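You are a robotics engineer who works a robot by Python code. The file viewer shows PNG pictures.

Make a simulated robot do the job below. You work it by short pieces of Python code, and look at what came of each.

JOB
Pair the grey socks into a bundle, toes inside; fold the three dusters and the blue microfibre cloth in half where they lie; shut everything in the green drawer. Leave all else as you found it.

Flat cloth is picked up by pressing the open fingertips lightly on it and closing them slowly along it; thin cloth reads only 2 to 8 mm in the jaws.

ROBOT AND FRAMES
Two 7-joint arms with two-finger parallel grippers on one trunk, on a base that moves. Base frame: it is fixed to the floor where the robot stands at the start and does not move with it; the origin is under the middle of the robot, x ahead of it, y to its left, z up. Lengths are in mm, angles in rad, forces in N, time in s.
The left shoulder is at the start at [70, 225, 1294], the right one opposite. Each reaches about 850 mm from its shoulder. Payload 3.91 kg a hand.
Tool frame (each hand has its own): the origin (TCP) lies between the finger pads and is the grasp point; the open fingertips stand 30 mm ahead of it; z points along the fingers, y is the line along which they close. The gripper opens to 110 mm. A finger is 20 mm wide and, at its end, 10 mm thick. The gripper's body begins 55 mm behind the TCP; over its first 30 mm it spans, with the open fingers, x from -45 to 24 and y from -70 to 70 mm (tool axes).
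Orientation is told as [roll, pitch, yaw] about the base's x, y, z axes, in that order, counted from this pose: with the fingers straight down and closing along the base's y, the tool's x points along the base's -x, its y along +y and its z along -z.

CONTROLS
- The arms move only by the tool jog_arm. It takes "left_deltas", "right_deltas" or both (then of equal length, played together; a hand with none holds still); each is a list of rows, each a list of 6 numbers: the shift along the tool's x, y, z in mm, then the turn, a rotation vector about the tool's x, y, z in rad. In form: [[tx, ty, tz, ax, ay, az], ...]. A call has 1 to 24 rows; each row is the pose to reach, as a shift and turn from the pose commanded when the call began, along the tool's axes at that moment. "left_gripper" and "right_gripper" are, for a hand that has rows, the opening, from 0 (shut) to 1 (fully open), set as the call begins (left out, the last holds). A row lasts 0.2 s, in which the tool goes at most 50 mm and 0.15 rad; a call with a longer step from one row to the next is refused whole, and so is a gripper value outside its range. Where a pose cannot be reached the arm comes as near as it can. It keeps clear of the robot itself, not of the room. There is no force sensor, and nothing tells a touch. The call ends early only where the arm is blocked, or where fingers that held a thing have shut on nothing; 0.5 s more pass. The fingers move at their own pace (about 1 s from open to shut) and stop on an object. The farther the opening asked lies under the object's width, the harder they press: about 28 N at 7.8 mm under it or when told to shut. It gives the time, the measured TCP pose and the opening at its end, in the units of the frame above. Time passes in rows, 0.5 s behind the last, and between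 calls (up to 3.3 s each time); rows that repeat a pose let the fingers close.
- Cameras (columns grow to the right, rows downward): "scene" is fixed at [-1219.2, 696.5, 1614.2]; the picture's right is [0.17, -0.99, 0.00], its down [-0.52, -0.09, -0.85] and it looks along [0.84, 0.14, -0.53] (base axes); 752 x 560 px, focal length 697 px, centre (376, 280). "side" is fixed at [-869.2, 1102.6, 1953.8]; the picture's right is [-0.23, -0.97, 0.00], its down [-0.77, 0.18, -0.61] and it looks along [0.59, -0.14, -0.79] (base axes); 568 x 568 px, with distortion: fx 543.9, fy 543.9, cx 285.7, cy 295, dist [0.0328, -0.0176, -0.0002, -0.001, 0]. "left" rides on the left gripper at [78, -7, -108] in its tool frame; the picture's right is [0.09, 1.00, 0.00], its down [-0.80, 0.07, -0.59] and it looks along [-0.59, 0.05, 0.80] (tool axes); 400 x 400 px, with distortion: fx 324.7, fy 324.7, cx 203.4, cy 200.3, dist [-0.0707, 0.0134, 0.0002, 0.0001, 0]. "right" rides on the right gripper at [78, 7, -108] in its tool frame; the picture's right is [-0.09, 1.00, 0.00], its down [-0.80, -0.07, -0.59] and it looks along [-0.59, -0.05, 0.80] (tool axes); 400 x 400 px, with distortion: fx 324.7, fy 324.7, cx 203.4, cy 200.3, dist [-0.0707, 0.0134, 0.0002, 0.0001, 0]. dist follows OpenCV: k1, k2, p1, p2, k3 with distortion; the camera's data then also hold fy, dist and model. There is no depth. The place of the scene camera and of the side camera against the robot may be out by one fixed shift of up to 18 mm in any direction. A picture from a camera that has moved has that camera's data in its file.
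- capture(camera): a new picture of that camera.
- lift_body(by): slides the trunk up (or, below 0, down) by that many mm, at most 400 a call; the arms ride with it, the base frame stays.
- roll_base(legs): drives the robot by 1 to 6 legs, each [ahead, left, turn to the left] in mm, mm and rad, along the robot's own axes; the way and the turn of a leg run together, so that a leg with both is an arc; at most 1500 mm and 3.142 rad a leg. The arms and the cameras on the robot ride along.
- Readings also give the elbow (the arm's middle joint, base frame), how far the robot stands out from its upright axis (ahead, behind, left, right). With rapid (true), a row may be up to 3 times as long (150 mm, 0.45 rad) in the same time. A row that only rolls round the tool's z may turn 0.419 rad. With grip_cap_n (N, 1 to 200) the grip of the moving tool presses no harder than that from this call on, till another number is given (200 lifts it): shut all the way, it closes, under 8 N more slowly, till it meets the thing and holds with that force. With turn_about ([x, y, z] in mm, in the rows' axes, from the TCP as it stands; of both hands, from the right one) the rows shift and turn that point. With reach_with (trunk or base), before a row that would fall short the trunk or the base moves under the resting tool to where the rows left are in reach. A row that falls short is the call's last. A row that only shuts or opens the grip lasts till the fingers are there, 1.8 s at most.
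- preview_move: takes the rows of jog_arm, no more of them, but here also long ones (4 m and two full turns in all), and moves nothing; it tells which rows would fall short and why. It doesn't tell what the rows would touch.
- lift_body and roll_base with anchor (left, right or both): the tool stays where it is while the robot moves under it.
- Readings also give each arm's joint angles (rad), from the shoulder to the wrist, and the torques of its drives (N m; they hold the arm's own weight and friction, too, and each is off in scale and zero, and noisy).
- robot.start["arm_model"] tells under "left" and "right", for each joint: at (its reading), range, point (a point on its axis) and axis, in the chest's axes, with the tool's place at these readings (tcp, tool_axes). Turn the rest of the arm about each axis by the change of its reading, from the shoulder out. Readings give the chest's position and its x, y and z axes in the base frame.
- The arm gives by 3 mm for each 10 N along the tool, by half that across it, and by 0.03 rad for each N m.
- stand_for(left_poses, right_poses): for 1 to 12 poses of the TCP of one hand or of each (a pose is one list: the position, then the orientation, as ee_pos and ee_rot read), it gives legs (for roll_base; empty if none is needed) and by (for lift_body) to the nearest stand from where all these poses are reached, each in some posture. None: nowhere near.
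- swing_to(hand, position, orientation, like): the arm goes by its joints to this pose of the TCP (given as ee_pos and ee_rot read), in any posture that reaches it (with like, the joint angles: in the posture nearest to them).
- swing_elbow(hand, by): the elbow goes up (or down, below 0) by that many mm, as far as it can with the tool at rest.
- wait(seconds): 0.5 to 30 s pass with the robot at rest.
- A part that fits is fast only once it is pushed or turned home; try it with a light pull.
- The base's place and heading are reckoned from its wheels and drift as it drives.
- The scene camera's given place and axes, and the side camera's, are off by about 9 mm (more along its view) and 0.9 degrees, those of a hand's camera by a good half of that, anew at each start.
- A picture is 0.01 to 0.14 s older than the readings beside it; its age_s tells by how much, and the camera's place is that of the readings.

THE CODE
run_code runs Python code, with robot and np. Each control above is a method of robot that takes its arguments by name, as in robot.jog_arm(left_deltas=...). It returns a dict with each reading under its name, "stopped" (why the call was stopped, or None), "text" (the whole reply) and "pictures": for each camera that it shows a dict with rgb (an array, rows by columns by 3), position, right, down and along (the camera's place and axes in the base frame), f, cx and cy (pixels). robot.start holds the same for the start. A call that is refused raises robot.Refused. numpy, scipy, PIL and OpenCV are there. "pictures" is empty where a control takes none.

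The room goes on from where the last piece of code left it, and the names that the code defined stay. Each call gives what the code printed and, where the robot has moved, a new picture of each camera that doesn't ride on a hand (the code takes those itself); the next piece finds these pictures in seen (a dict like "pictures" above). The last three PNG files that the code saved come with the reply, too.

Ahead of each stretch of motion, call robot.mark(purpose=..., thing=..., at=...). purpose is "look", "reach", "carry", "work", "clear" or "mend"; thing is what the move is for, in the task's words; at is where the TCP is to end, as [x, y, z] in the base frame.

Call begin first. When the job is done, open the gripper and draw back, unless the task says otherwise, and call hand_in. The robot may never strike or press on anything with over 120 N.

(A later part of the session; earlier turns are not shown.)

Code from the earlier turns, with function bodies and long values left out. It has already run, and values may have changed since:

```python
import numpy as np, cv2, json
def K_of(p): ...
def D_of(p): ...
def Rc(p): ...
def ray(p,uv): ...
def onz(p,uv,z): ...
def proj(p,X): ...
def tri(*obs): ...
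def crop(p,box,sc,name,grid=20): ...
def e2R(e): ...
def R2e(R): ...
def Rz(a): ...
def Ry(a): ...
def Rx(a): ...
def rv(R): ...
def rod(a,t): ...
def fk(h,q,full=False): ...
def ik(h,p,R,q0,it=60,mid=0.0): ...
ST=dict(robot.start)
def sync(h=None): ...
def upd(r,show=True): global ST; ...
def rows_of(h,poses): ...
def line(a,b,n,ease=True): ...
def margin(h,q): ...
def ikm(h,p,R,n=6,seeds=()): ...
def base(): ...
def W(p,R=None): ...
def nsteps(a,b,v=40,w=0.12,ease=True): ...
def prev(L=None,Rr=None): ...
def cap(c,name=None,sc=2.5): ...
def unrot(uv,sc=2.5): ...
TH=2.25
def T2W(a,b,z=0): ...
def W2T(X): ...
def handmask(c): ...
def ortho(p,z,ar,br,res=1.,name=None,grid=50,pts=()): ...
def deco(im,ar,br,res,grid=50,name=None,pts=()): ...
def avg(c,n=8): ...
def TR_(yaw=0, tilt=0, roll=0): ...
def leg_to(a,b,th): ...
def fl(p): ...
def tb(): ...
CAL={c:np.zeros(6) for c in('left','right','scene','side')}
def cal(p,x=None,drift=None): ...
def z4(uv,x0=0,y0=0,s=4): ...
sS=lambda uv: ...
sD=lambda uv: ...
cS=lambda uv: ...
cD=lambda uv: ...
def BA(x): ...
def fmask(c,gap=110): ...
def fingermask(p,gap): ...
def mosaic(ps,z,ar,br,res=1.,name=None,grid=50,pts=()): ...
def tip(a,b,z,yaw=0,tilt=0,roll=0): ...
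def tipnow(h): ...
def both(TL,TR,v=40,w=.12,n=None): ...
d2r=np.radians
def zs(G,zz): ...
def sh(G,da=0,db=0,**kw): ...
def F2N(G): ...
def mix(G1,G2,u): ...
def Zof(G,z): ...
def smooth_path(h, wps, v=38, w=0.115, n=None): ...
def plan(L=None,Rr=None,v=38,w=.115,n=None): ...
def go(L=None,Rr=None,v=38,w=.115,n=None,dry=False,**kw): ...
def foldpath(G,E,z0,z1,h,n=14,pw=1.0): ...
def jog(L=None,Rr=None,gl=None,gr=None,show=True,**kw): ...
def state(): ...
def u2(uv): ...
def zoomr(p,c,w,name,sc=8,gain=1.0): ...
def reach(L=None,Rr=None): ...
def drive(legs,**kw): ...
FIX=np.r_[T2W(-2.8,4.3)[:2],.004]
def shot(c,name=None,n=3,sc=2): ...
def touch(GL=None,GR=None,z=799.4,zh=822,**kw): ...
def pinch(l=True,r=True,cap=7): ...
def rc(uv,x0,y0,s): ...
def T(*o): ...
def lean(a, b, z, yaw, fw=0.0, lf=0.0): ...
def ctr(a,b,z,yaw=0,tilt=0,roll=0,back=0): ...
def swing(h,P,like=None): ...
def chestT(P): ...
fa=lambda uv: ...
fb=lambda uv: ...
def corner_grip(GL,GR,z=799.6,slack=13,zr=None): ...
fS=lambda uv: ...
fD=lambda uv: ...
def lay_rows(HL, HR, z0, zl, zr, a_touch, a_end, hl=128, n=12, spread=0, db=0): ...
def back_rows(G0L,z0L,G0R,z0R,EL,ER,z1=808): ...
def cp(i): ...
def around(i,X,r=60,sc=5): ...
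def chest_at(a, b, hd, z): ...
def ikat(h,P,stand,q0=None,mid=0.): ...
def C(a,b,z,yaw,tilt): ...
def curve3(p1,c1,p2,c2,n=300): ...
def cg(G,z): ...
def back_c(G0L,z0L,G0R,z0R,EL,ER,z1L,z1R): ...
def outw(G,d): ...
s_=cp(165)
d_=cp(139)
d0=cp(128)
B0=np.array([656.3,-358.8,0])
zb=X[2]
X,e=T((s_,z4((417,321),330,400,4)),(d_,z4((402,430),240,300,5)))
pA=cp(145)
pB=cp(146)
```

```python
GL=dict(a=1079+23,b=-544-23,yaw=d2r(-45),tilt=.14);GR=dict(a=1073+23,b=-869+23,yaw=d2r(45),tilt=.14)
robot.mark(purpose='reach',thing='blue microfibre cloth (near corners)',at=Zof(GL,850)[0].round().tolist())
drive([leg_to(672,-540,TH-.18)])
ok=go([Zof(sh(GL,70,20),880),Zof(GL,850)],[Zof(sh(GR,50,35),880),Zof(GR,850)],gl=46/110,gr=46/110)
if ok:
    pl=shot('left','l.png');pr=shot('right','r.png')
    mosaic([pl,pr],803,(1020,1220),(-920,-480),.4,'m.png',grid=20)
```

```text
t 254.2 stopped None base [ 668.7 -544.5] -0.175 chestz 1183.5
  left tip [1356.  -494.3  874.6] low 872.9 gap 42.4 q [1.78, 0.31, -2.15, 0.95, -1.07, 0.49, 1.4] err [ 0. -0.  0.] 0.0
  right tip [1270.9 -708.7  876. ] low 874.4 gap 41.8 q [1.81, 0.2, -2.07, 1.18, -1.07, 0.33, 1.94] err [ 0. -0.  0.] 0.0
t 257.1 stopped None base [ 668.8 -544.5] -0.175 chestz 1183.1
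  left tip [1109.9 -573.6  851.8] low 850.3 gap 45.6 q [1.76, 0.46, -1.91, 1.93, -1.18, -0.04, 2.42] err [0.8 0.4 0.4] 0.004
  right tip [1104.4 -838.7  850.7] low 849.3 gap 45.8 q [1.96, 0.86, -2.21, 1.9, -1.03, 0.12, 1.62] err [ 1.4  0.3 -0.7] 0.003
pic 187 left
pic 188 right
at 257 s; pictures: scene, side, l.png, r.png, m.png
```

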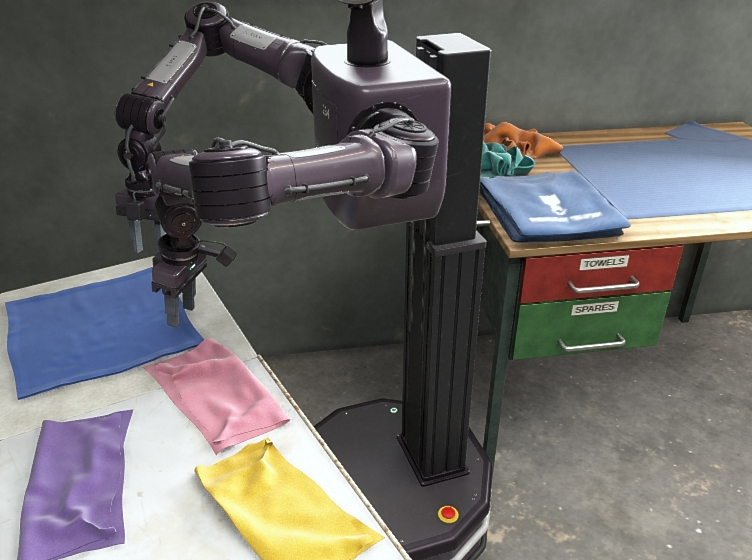

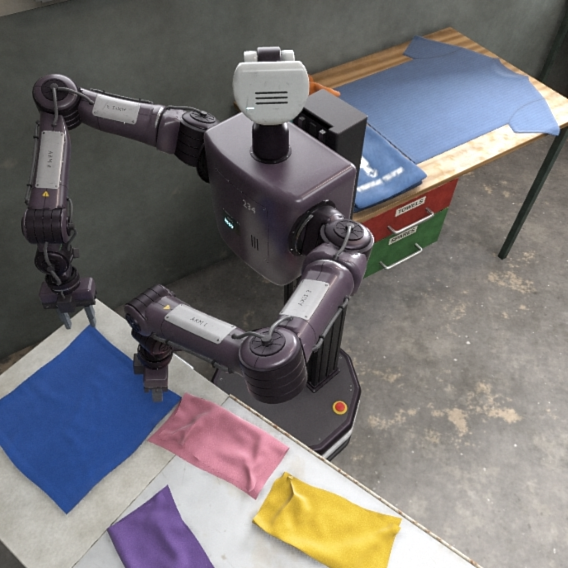

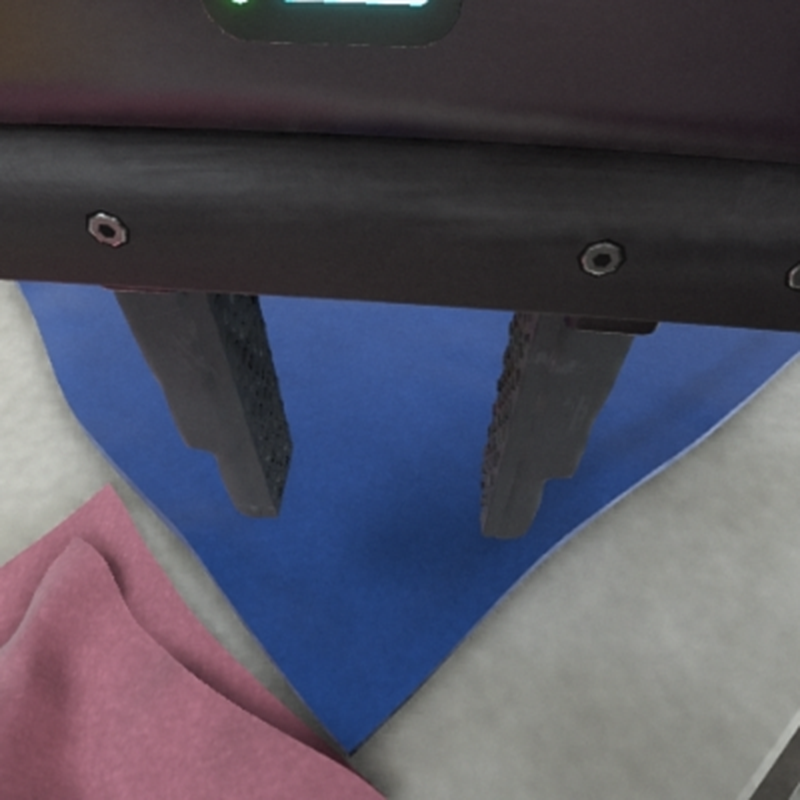

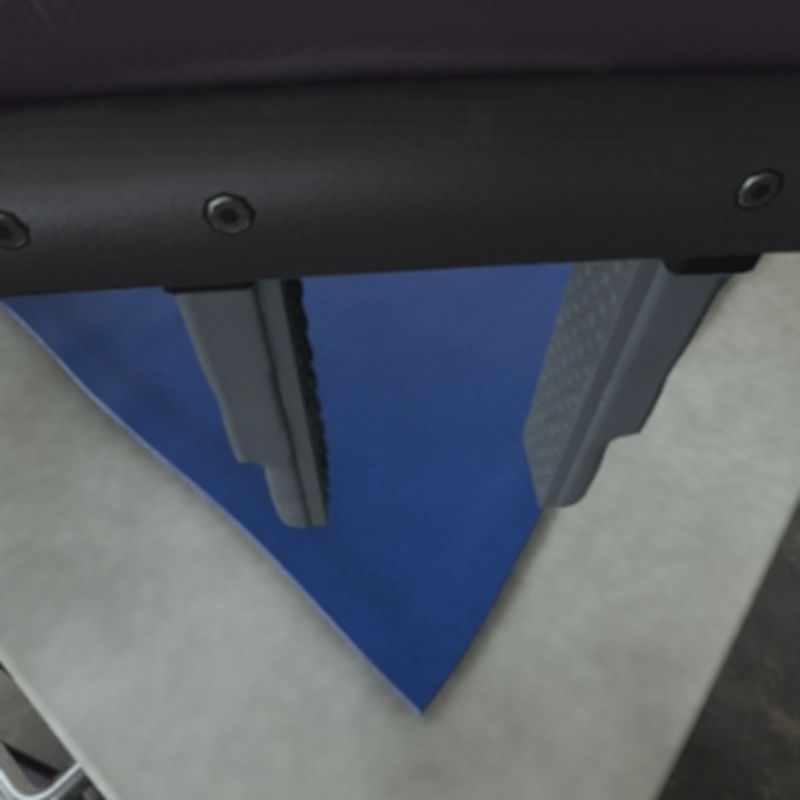

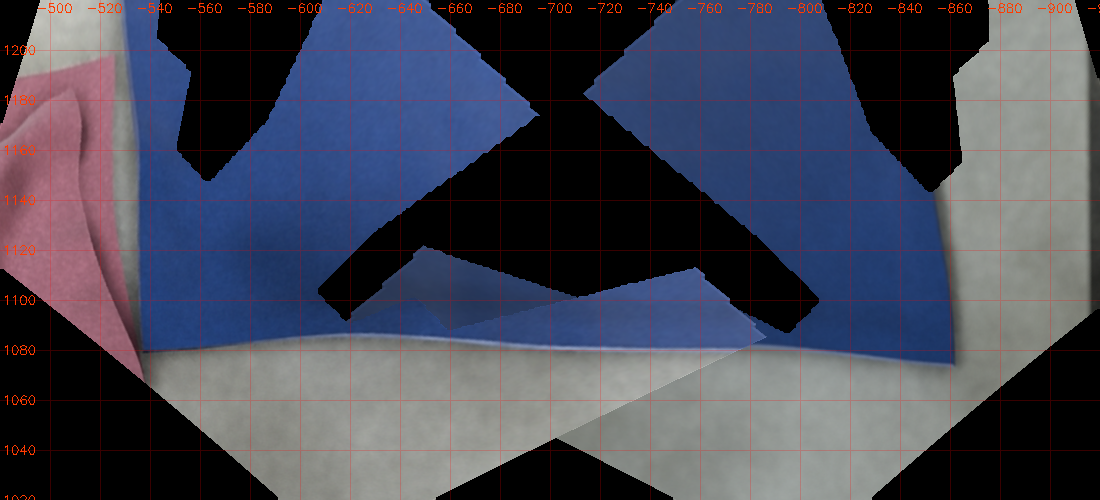

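```python
FIX[:2]+=T2W(0.5,7,0)[:2]
def along(c,yaw,d,tilt=.14): return dict(a=c[0]+d*np.cos(d2r(yaw)),b=c[1]+d*np.sin(d2r(yaw)),yaw=d2r(yaw),tilt=tilt)
GL=along((1079.5,-537),-43,34);GR=along((1074,-862),45,36)
robot.mark(purpose='reach',thing='blue microfibre cloth (near corners)',at=Zof(GL,800.5)[0].round().tolist())
z=800.4
A=[Zof(GL,z+q) for q in(38,22,9,3,0,0)];B=[Zof(GR,z+q) for q in(38,22,9,3,0,0)]
for s_ in(.35,.75,1): A.append(Zof(sh(GL,0,-14*s_),z));B.append(Zof(sh(GR,0,14*s_),z))
t=reach(A,B);print(t)
if 'every' in t:
    jog(A,B,gl=42/110,gr=42/110);GL=sh(GL,0,-14);GR=sh(GR,0,14)
    pl=shot('left','l.png');pr=shot('right','r.png')
```

```text
every row is in reach
t 259.3 stopped None base [ 668.8 -544.5] -0.175 chestz 1183.5
  left tip [1112.6 -579.8  804.4] low 802.9 gap 42.4 q [1.66, 0.4, -1.97, 1.84, -1.11, -0.13, 2.4] err [0.9 1.1 2.6] 0.004
  right tip [1107.6 -815.2  804.5] low 803.0 gap 41.8 q [1.82, 0.78, -2.2, 1.84, -0.95, 0.04, 1.64] err [1.1 0.4 2.7] 0.003
pic 189 left
pic 190 right
at 259 s; pictures: scene, side, l.png, r.png
```

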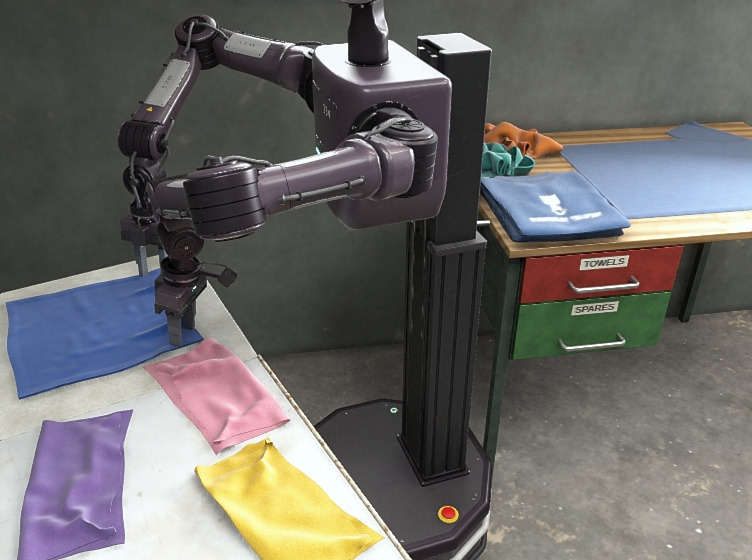

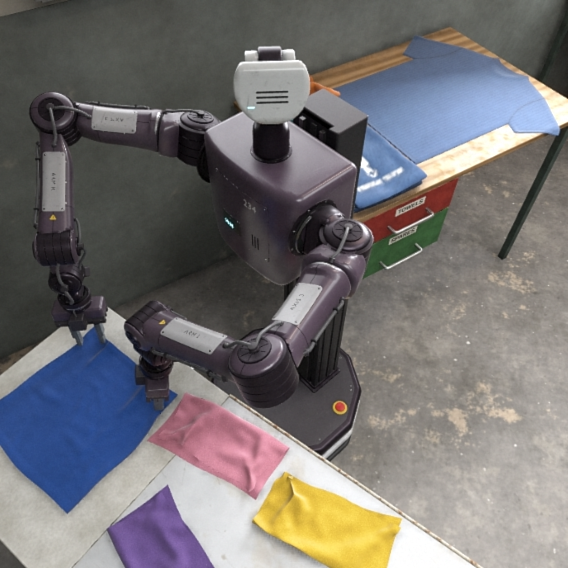

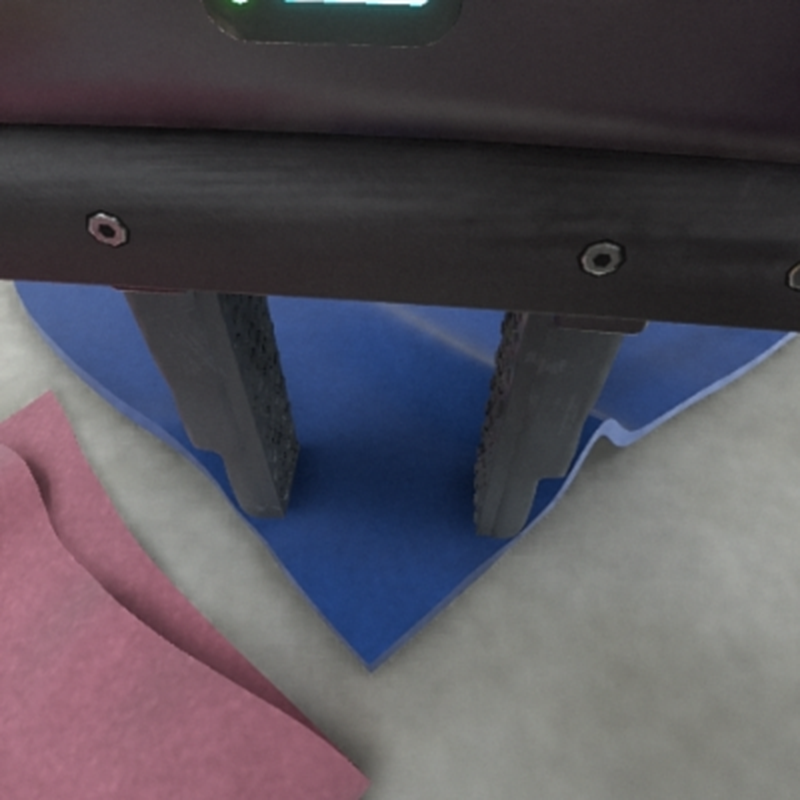

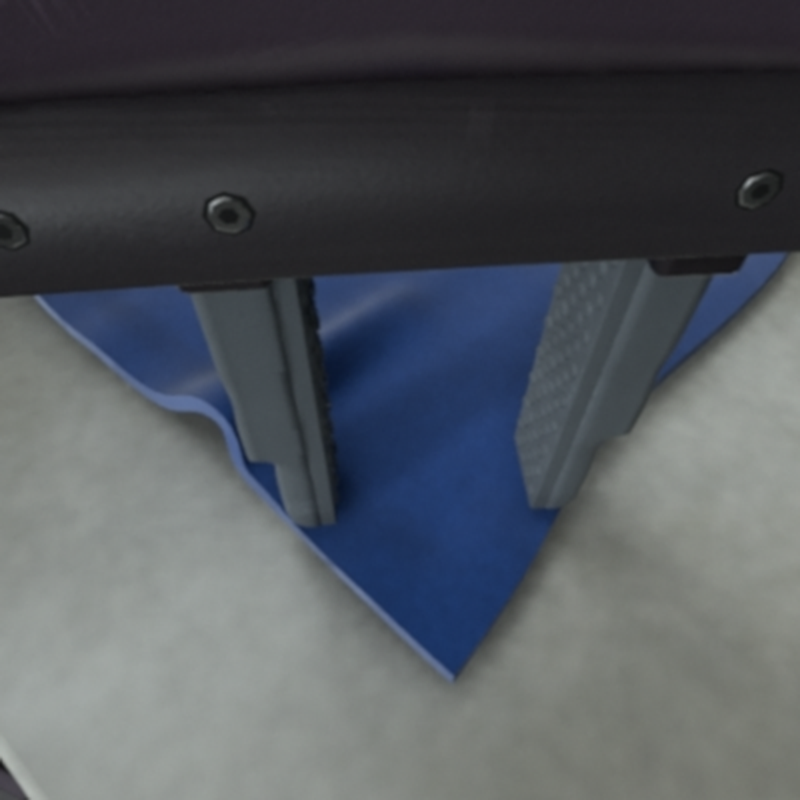

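```python
pinch()
if ST['left_finger_gap']>2 and ST['right_finger_gap']>2:
    robot.mark(purpose='work',thing='blue microfibre cloth (lift by two corners to fold it)',at=C(1105,-592,1130,-45,.18)[0].round().tolist())
    A=[C(1115,-582,830,-43,.14),C(1140,-590,950,-45,.16),C(1105,-592,1130,-45,.18)]
    B=[C(1110,-817,830,45,.14),C(1140,-826,950,45,.16),C(1105,-828,1130,45,.18)]
    if go(A,B,v=34,grip_cap_n=20):
        pl=shot('left',None);pr=shot('right',None)
        pl=shot('left','l.png');pr=shot('right','r.png');ps=shot('scene');pd=shot('side')
```

```text
t 262.5 stopped None base [ 668.8 -544.5] -0.175 chestz 1183.5
  left tip [1112.4 -581.2  804.4] low 802.9 gap 5.4 q [1.66, 0.4, -1.96, 1.84, -1.11, -0.13, 2.41] err [ 0.6 -0.3  2.6] 0.008
  right tip [1108.  -814.3  804.5] low 803.1 gap 7.6 q [1.82, 0.78, -2.19, 1.84, -0.95, 0.04, 1.64] err [1.5 1.2 2.7] 0.001
t 266.3 stopped None base [ 668.8 -544.5] -0.175 chestz 1183.4
  left tip [1104.7 -591.8 1130.1] low 1128.2 gap 4.8 q [2.54, 0.39, -1.92, 1.86, -1.22, 0.72, 2.47] err [-0.5  0.2  0.1] 0.006
  right tip [1105.3 -827.7 1129.9] low 1128.1 gap 7.0 q [2.62, 0.72, -2.2, 1.79, -1.36, 0.75, 1.58] err [ 0.4  0.2 -0.1] 0.004
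pic 191 left
pic 192 right
pic 193 left
pic 194 right
pic 195 scene
pic 196 side
at 269 s; pictures: scene, side, l.png, r.png
```

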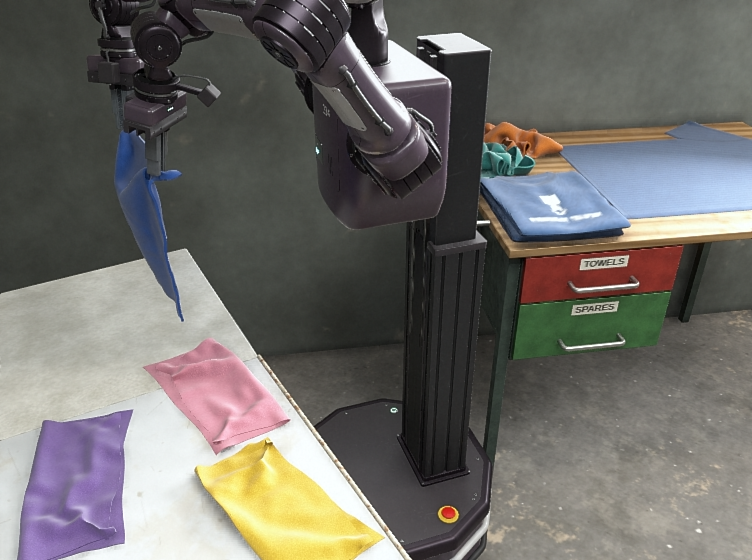

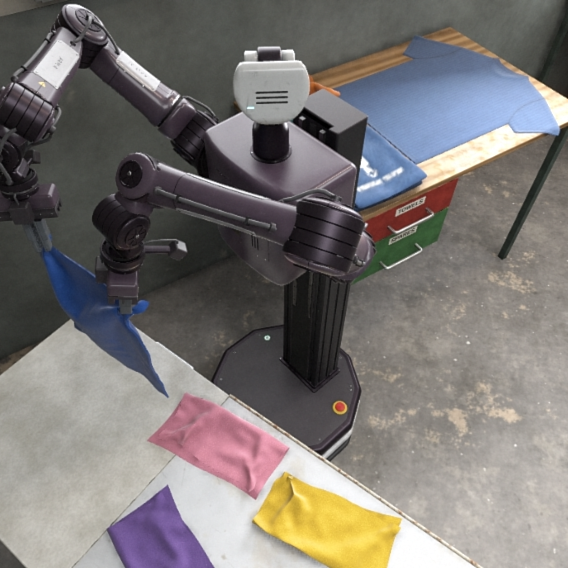

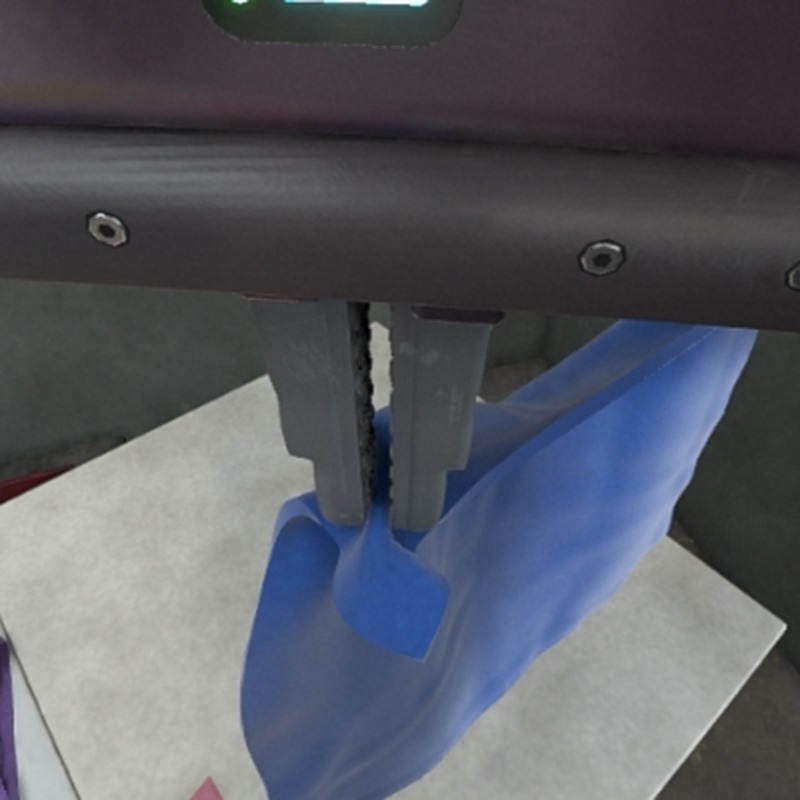

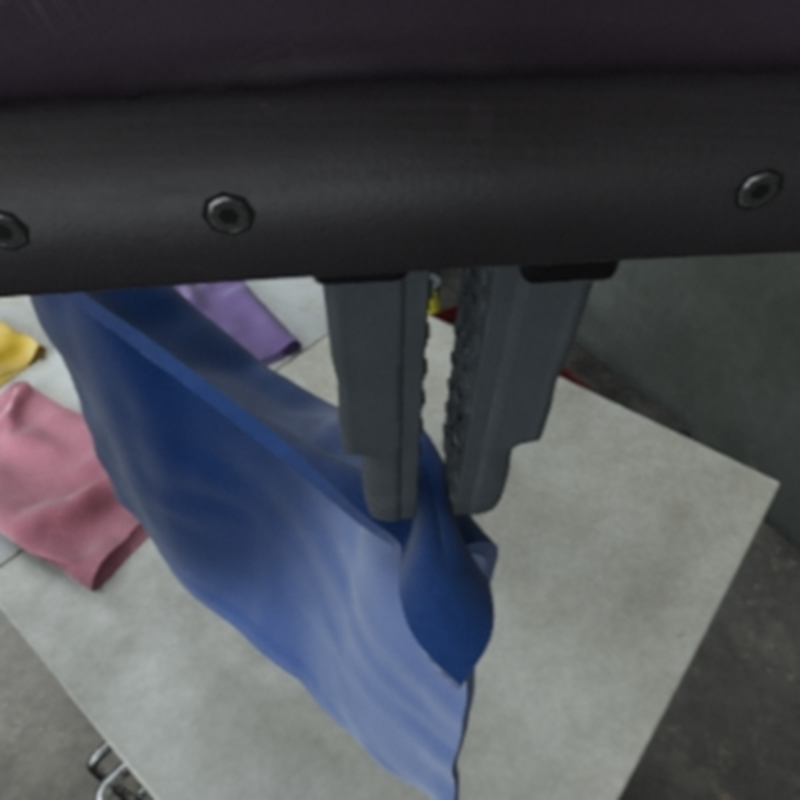

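```python
print('LL',T((ps,(182,321)),(pd,(167.5,397))))
print('LR',T((pl,u2((668,535))),(pd,(74,323)),(pr,u2((455,800)))))
c1=[u2(q) for q in[(668,535),(620,590),(540,657),(480,718),(420,778)]]
c2=[u2(q) for q in[(460,815),(420,785),(365,745),(300,680),(180,585),(125,505),(95,445)]]
curve3(pl,c1,pr,c2)
```

```text
LL (array([1116., -530.,  870.]), [0.4, 0.4])
LR (array([1111., -847.,  871.]), [8.7, 5.9, 4.1])
[ 65. 132.] [([1081.0, -756.0, 986.0], 0.0), ([1073.0, -720.0, 1028.0], -0.0)]
[ 89. 104.] [([1079.0, -713.0, 984.0], 0.0), ([1078.0, -710.0, 989.0], -0.0)]
[129.  71.] [([1098.0, -700.0, 901.0], 0.0), ([1087.0, -672.0, 958.0], -0.1)]
[159.  40.] [([1100.0, -658.0, 879.0], 0.1), ([1095.0, -648.0, 906.0], -0.1)]
[189.  10.] [([1104.0, -618.0, 849.0], 0.7)]
at 269 s; pictures: none, as the robot has not moved
```

```python
robot.mark(purpose='work',thing='blue microfibre cloth (lay the lower half flat)',at=C(1262,-598,925,-45,.2)[0].round().tolist())
A=[];B=[]
for u_ in(.15,.45,.8,1):
    A.append(C(1105-27*u_,-592-8*u_,1130+(1074-1130)*u_,-45,.18));B.append(C(1105-27*u_,-828-9*u_,1130+(1074-1130)*u_,45,.18))
n=14
for i in range(1,n+1):
    t=i/n;u_=.55*t+.45*t*t*(3-2*t);v_=u_**1.12
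    A.append(C(1078+184*u_,-600,1074+(925-1074)*v_,-45,.18));B.append(C(1078+184*u_,-837,1074+(925-1074)*v_,45,.18))
t=reach(A,B);print(t)
if 'every' in t:
    jog(A,B)
    pl=shot('left','l.png');pr=shot('right','r.png');ps=shot('scene');pd=shot('side')
    mosaic([pd],803,(1020,1340),(-920,-480),.45,'m.png',grid=20)
```

```text
every row is in reach
t 274.2 stopped None base [ 668.8 -544.5] -0.175 chestz 1183.9
  left tip [1262.7 -599.8  925.2] low 923.3 gap 4.8 q [2.05, 0.21, -2.23, 1.42, -0.92, 0.43, 2.23] err [0.5 0.1 0.2] 0.006
  right tip [1262.5 -836.2  924.7] low 922.9 gap 7.0 q [1.96, 0.45, -2.21, 1.24, -1.05, 0.5, 1.46] err [ 0.5  0.8 -0.3] 0.002
pic 197 left
pic 198 right
pic 199 scene
pic 200 side
at 274 s; pictures: scene, side, l.png, r.png, m.png
```

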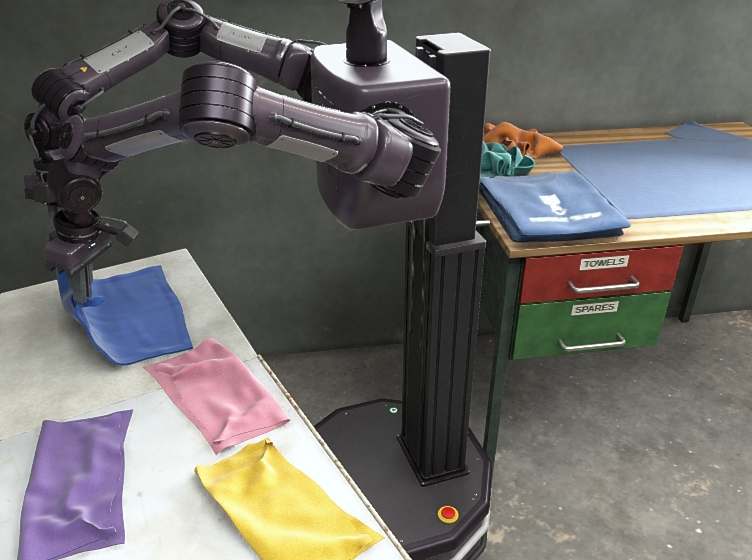

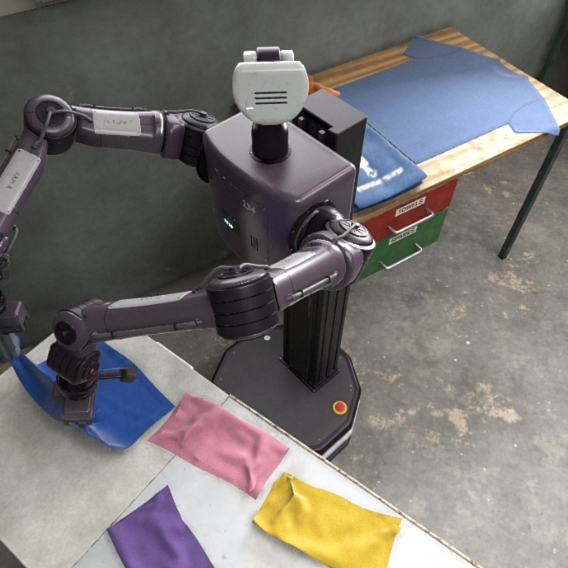

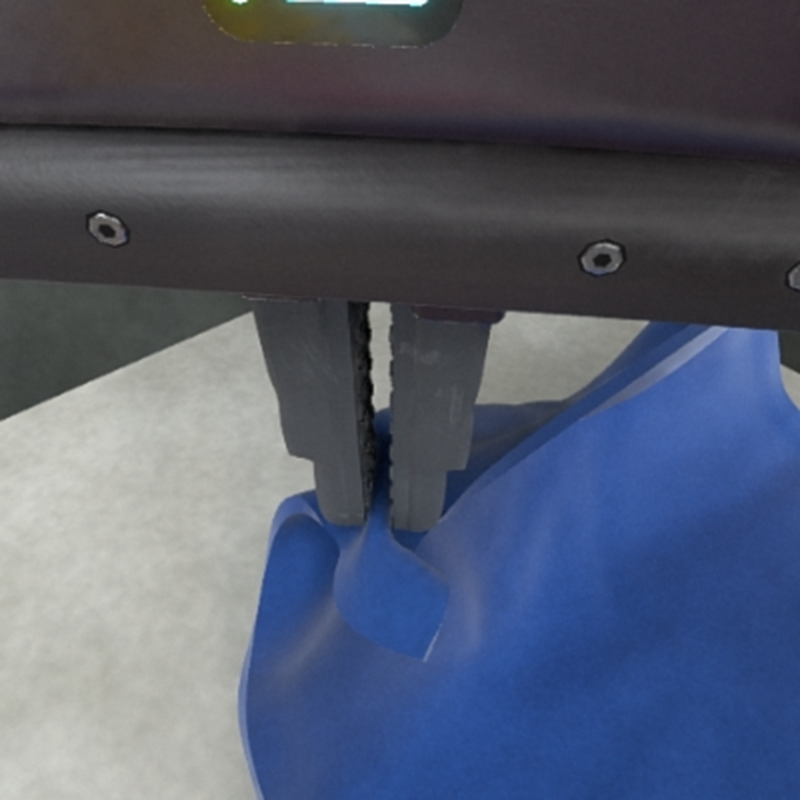

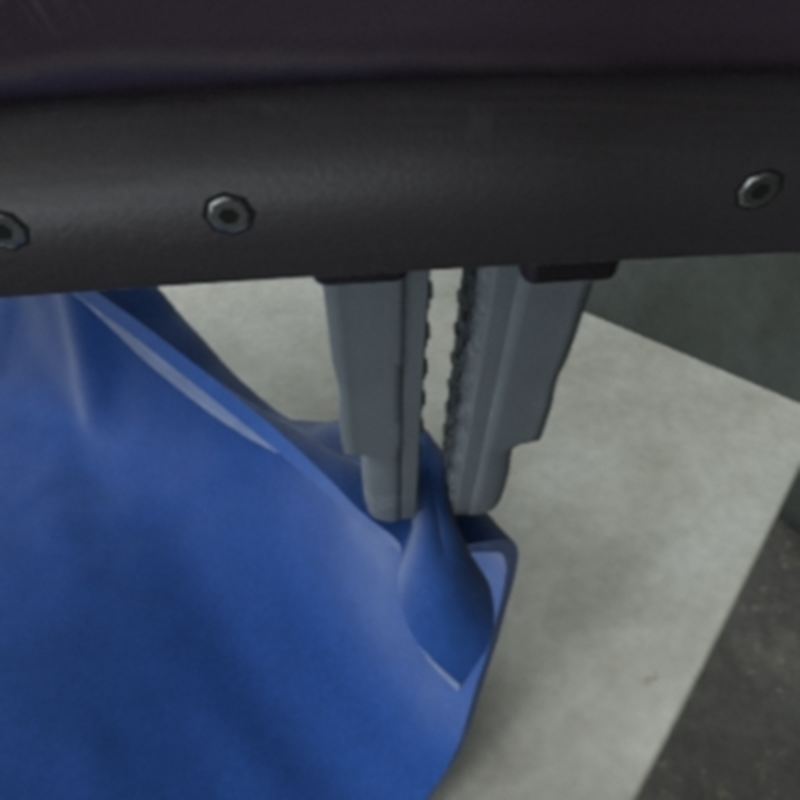

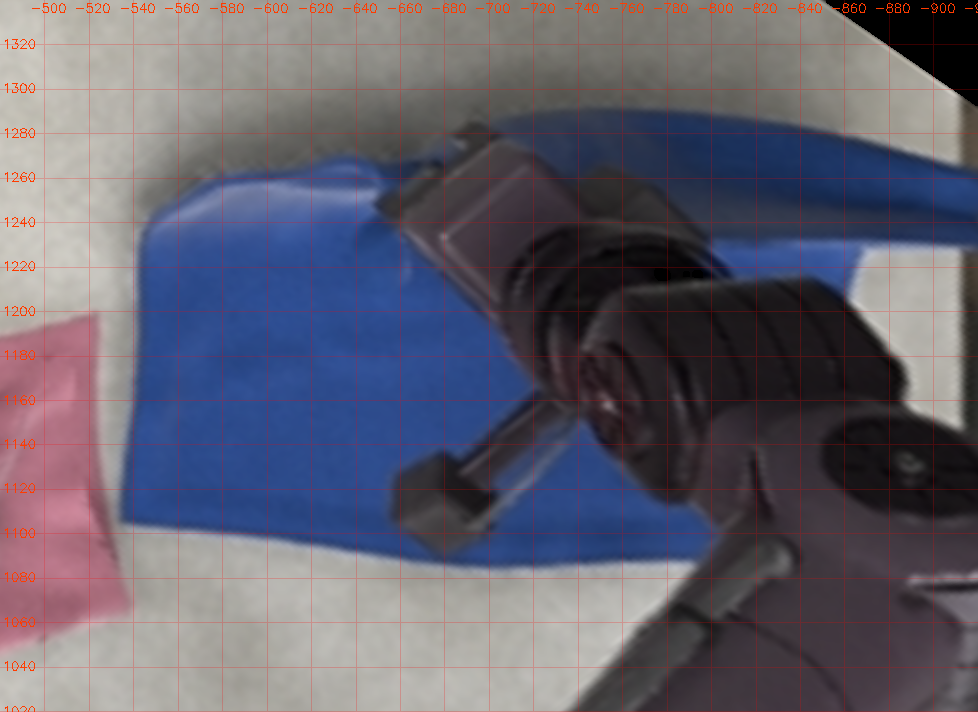

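```python
mosaic([ps],803,(1020,1340),(-920,-480),.45,'m.png',grid=20)
cR=W2T(onz(ps,(161,265.3),803))[:2];print(cR)
```

```text
[1081.58213589 -858.80028576]
at 274 s; pictures: m.png
```

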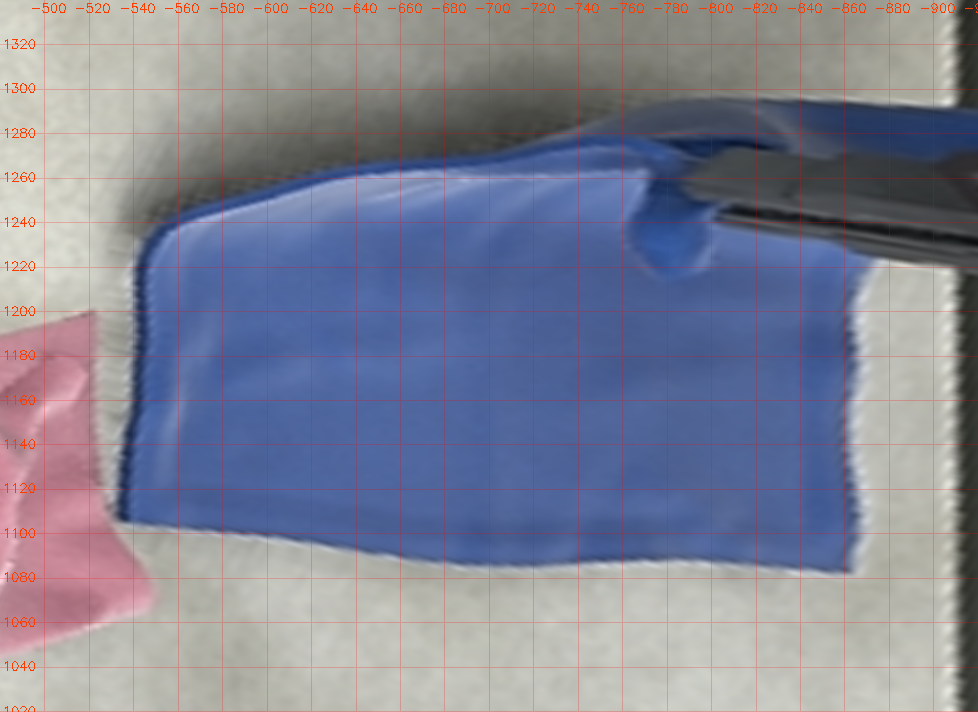

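```python
G0L=dict(a=1262,b=-600,yaw=d2r(-45),tilt=.18);G0R=dict(a=1262,b=-837,yaw=d2r(45),tilt=.18)
EL=dict(a=1146,b=-580,yaw=d2r(-49),tilt=.1);ER=dict(a=1126,b=-816,yaw=d2r(43),tilt=.1)
robot.mark(purpose='work',thing='blue microfibre cloth (fold the upper half over)',at=cg(EL,815)[0].round().tolist())
path=[(.04,.01),(.13,.06),(.25,.13),(.39,.22),(.53,.33),(.67,.45),(.8,.58),(.9,.71),(.97,.84),(1,.95),(1,1)]
A=[cg(mix(G0L,EL,u),925+(816-925)*v) for u,v in path];B=[cg(mix(G0R,ER,u),925+(816-925)*v) for u,v in path]
t=reach(A,B);print(t)
if 'every' in t:
    jog(A,B)
    pl=shot('left','l.png');pr=shot('right','r.png');ps=shot('scene');pd=shot('side')
    mosaic([pl,pr,pd],803,(1020,1340),(-920,-480),.45,'m.png',grid=20)
```

```text
every row is in reach
t 277.7 stopped None base [ 668.8 -544.5] -0.175 chestz 1183.6
  left tip [1146.4 -580.1  816.1] low 815.0 gap 4.8 q [1.9, 0.27, -2.24, 1.76, -0.88, 0.14, 2.35] err [ 0.4 -0.   0. ] 0.002
  right tip [1127.2 -815.6  816. ] low 814.9 gap 7.0 q [1.83, 0.7, -2.18, 1.77, -1.0, 0.1, 1.68] err [ 1.1  0.3 -0.1] 0.004
pic 201 left
pic 202 right
pic 203 scene
pic 204 side
at 278 s; pictures: scene, side, l.png, r.png, m.png
```

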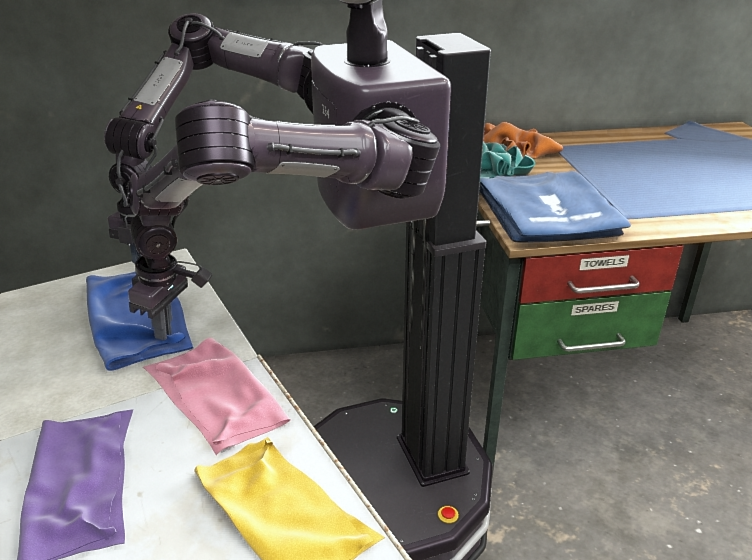

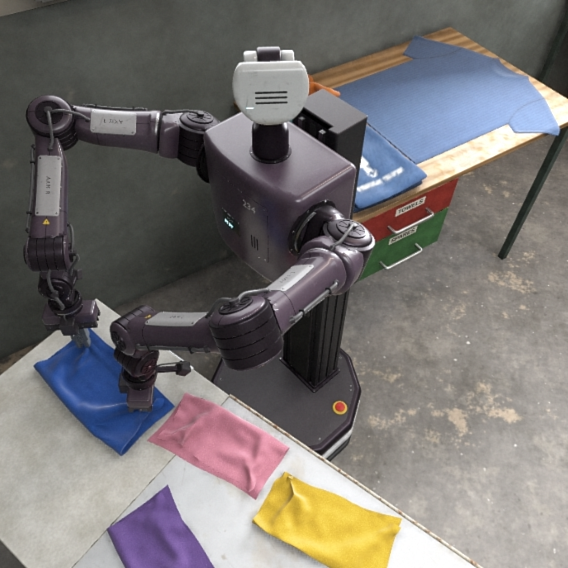

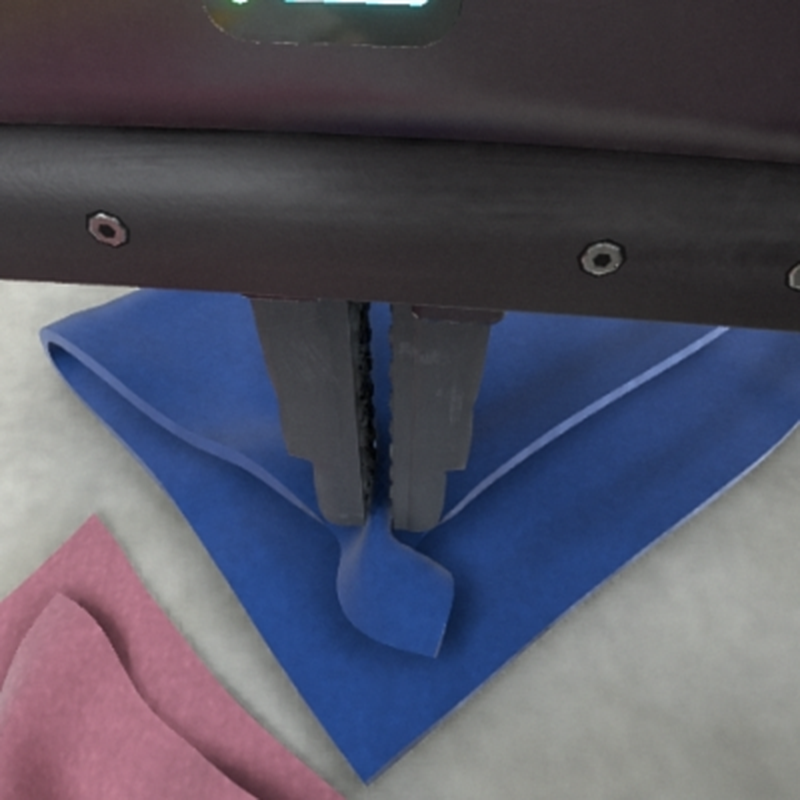

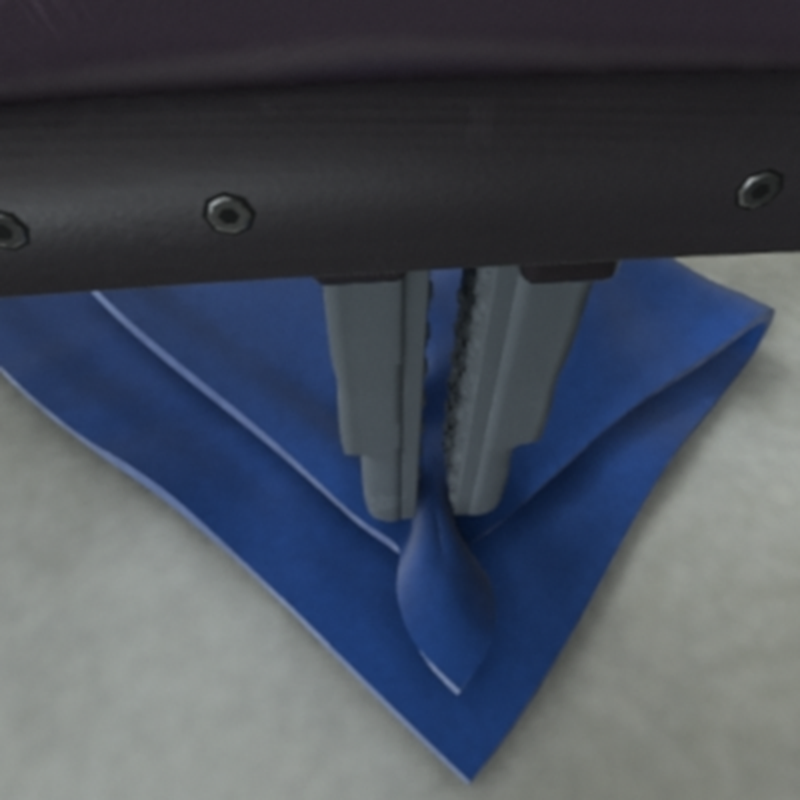

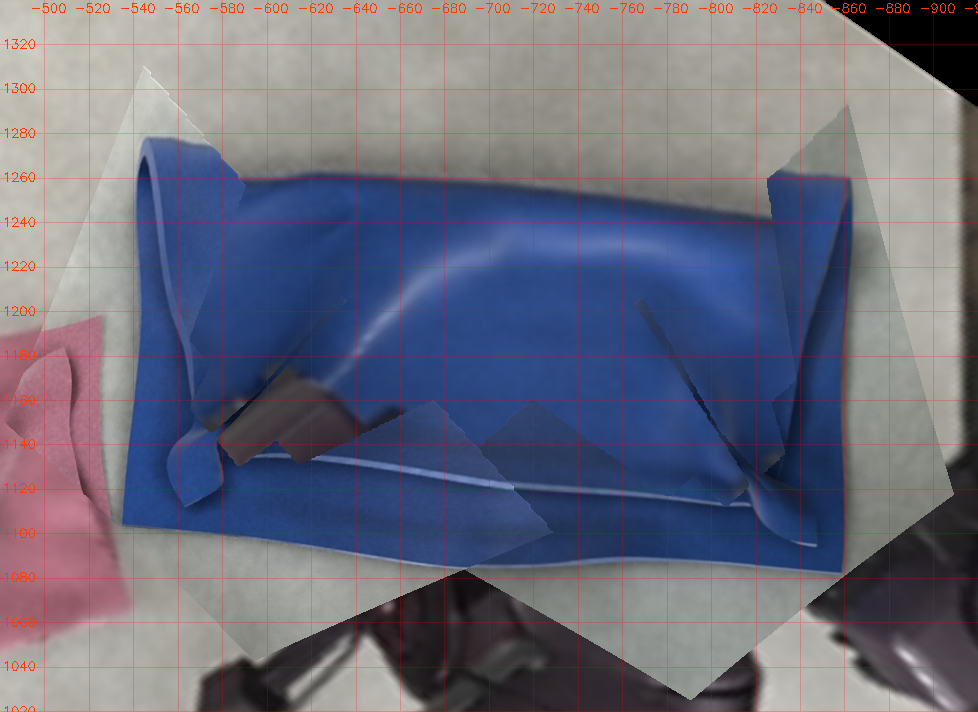

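```python
EL2=sh(EL,-14,3);ER2=sh(ER,-13,1)
jog([cg(mix(EL,EL2,u),z) for u,z in[(.3,816),(.75,814),(1,811.5)]],[cg(mix(ER,ER2,u),z) for u,z in[(.3,816),(.75,814),(1,811.5)]],show=False)
robot.mark(purpose='clear',thing='blue microfibre cloth',at=cg(outw(EL2,15),885)[0].round().tolist())
seq=[(0,0),(1,0),(4,0),(9,4),(13,18),(15,45),(15,72)]
A=[cg(outw(EL2,d),811.5+z) for d,z in seq];B=[cg(outw(ER2,d),811.5+z) for d,z in seq]
jog(A,B,gl=48/110,gr=48/110,grip_cap_n=200)
pl=shot('left','l.png');pr=shot('right','r.png');ps=shot('scene');pd=shot('side')
mosaic([pl,pr,pd],804,(1020,1340),(-920,-480),.45,'m.png',grid=20)
```

```text
t 281.9 stopped None base [ 668.8 -544.5] -0.175 chestz 1183.8
  left tip [1122.  -565.8  883.5] low 882.5 gap 47.8 q [2.07, 0.36, -2.18, 1.94, -0.95, 0.22, 2.42] err [-0.1 -0.1  0. ] 0.004
  right tip [1102.2 -824.6  882.5] low 881.5 gap 48.0 q [1.99, 0.82, -2.13, 1.92, -1.14, 0.17, 1.71] err [ 0.3  0.7 -1. ] 0.004
pic 205 left
pic 206 right
pic 207 scene
pic 208 side
at 282 s; pictures: scene, side, l.png, r.png, m.png
```

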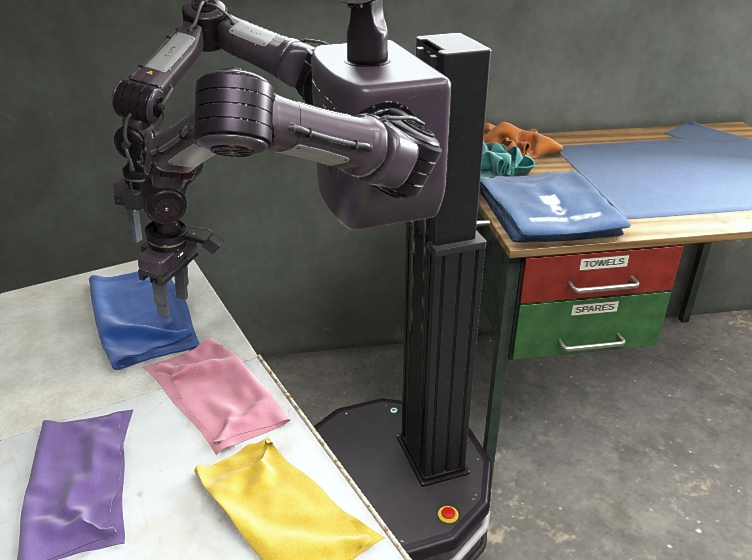

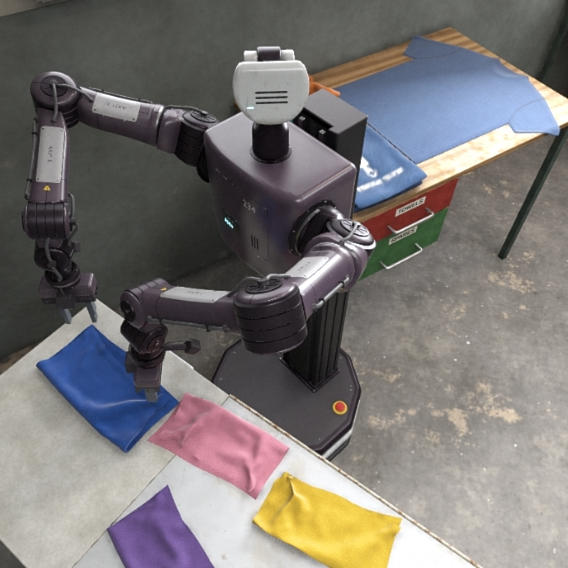

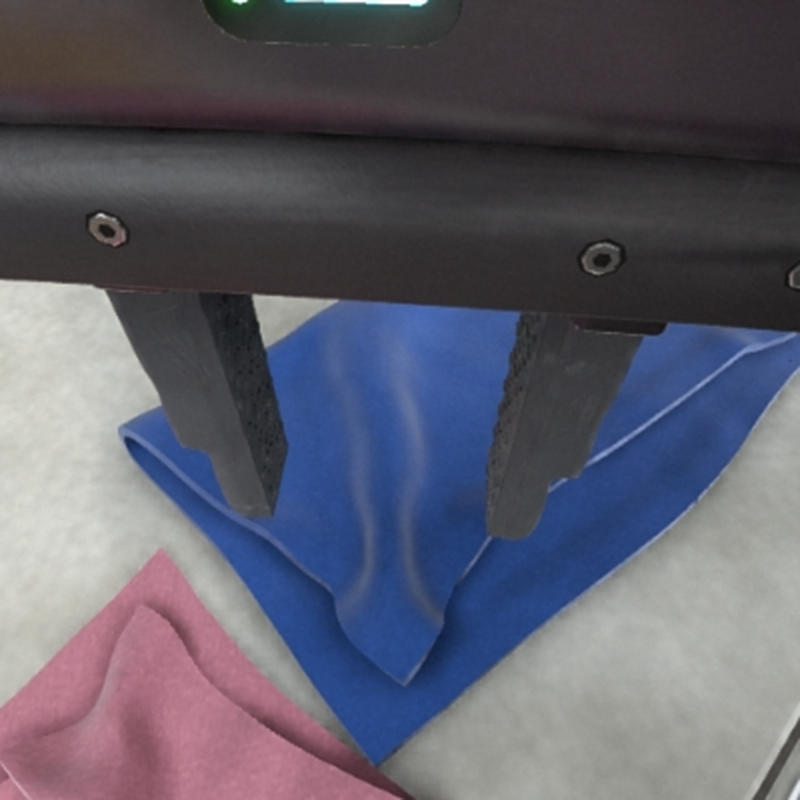

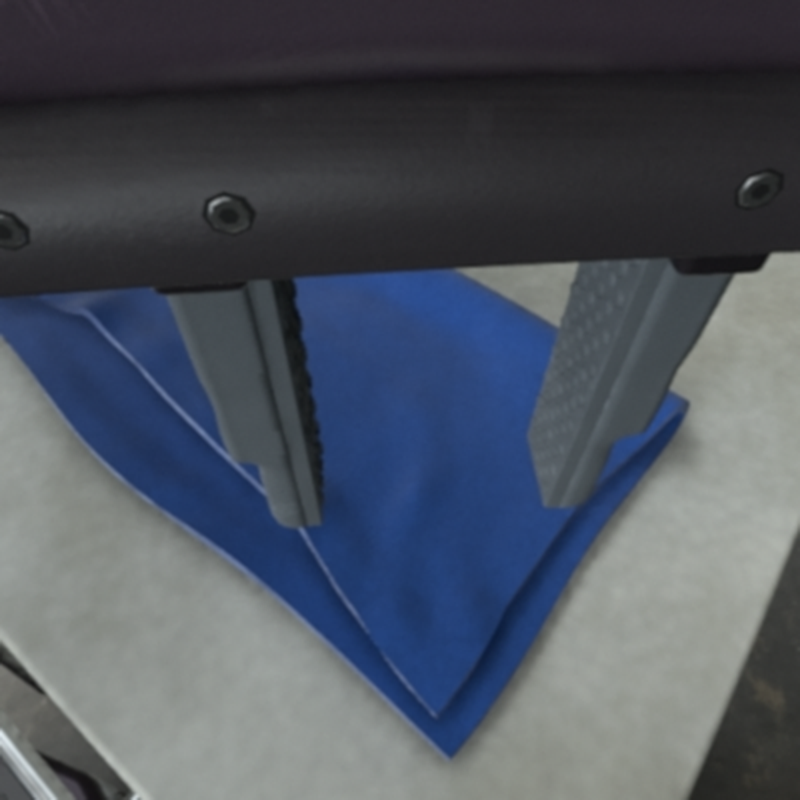

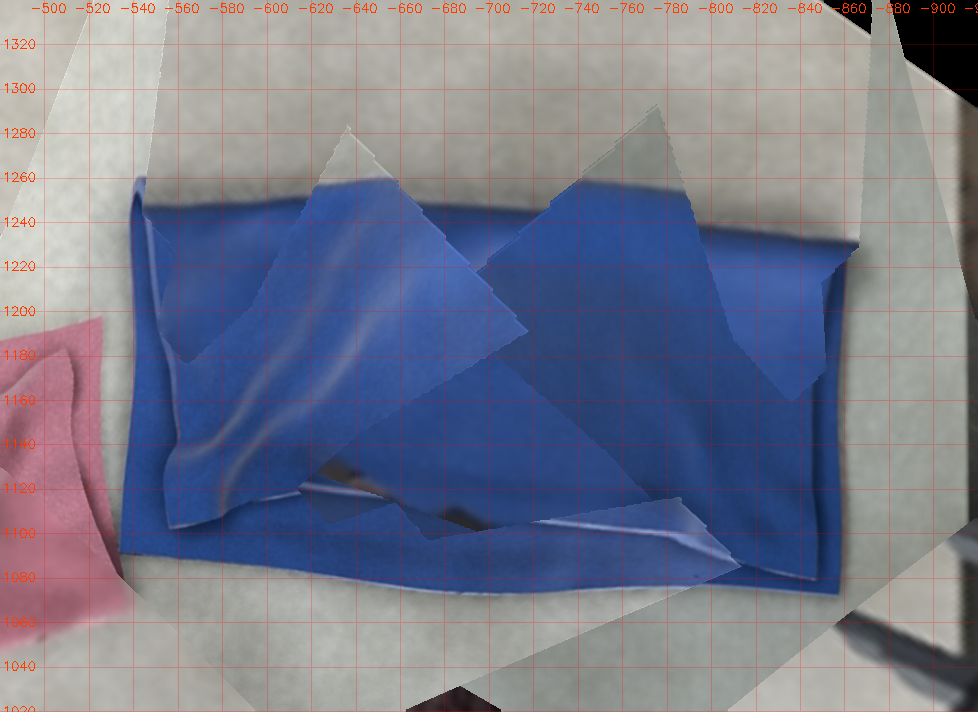

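```python
crop(ps,(490,230,700,370),5,'a.png');crop(pd,(345,160,485,290),7,'b.png')
print(CAL, FIX)
```

```text
{'left': array([-3.10380968e+00,  1.60056471e+00,  1.12825342e+00,  2.34943164e-03,
       -3.29188507e-03,  1.07246118e-03]), 'right': array([ 8.99330984e+00,  4.14520420e-01,  5.09943745e+00, -4.21697843e-03,
       -1.19557905e-03,  5.29643000e-03]), 'scene': array([3.45624196e+00, 1.95716615e+01, 5.88356012e+00, 1.54062475e-03,
       4.29019348e-03, 5.88484331e-04]), 'side': array([ 5.40547427e+00,  1.50305640e+00,  1.14174527e+01,  7.05337696e-04,
       -9.65061951e-03,  2.13047472e-03])} [-7.34742779e+00 -8.88793029e+00  4.00000000e-03]
at 282 s; pictures: a.png, b.png
```

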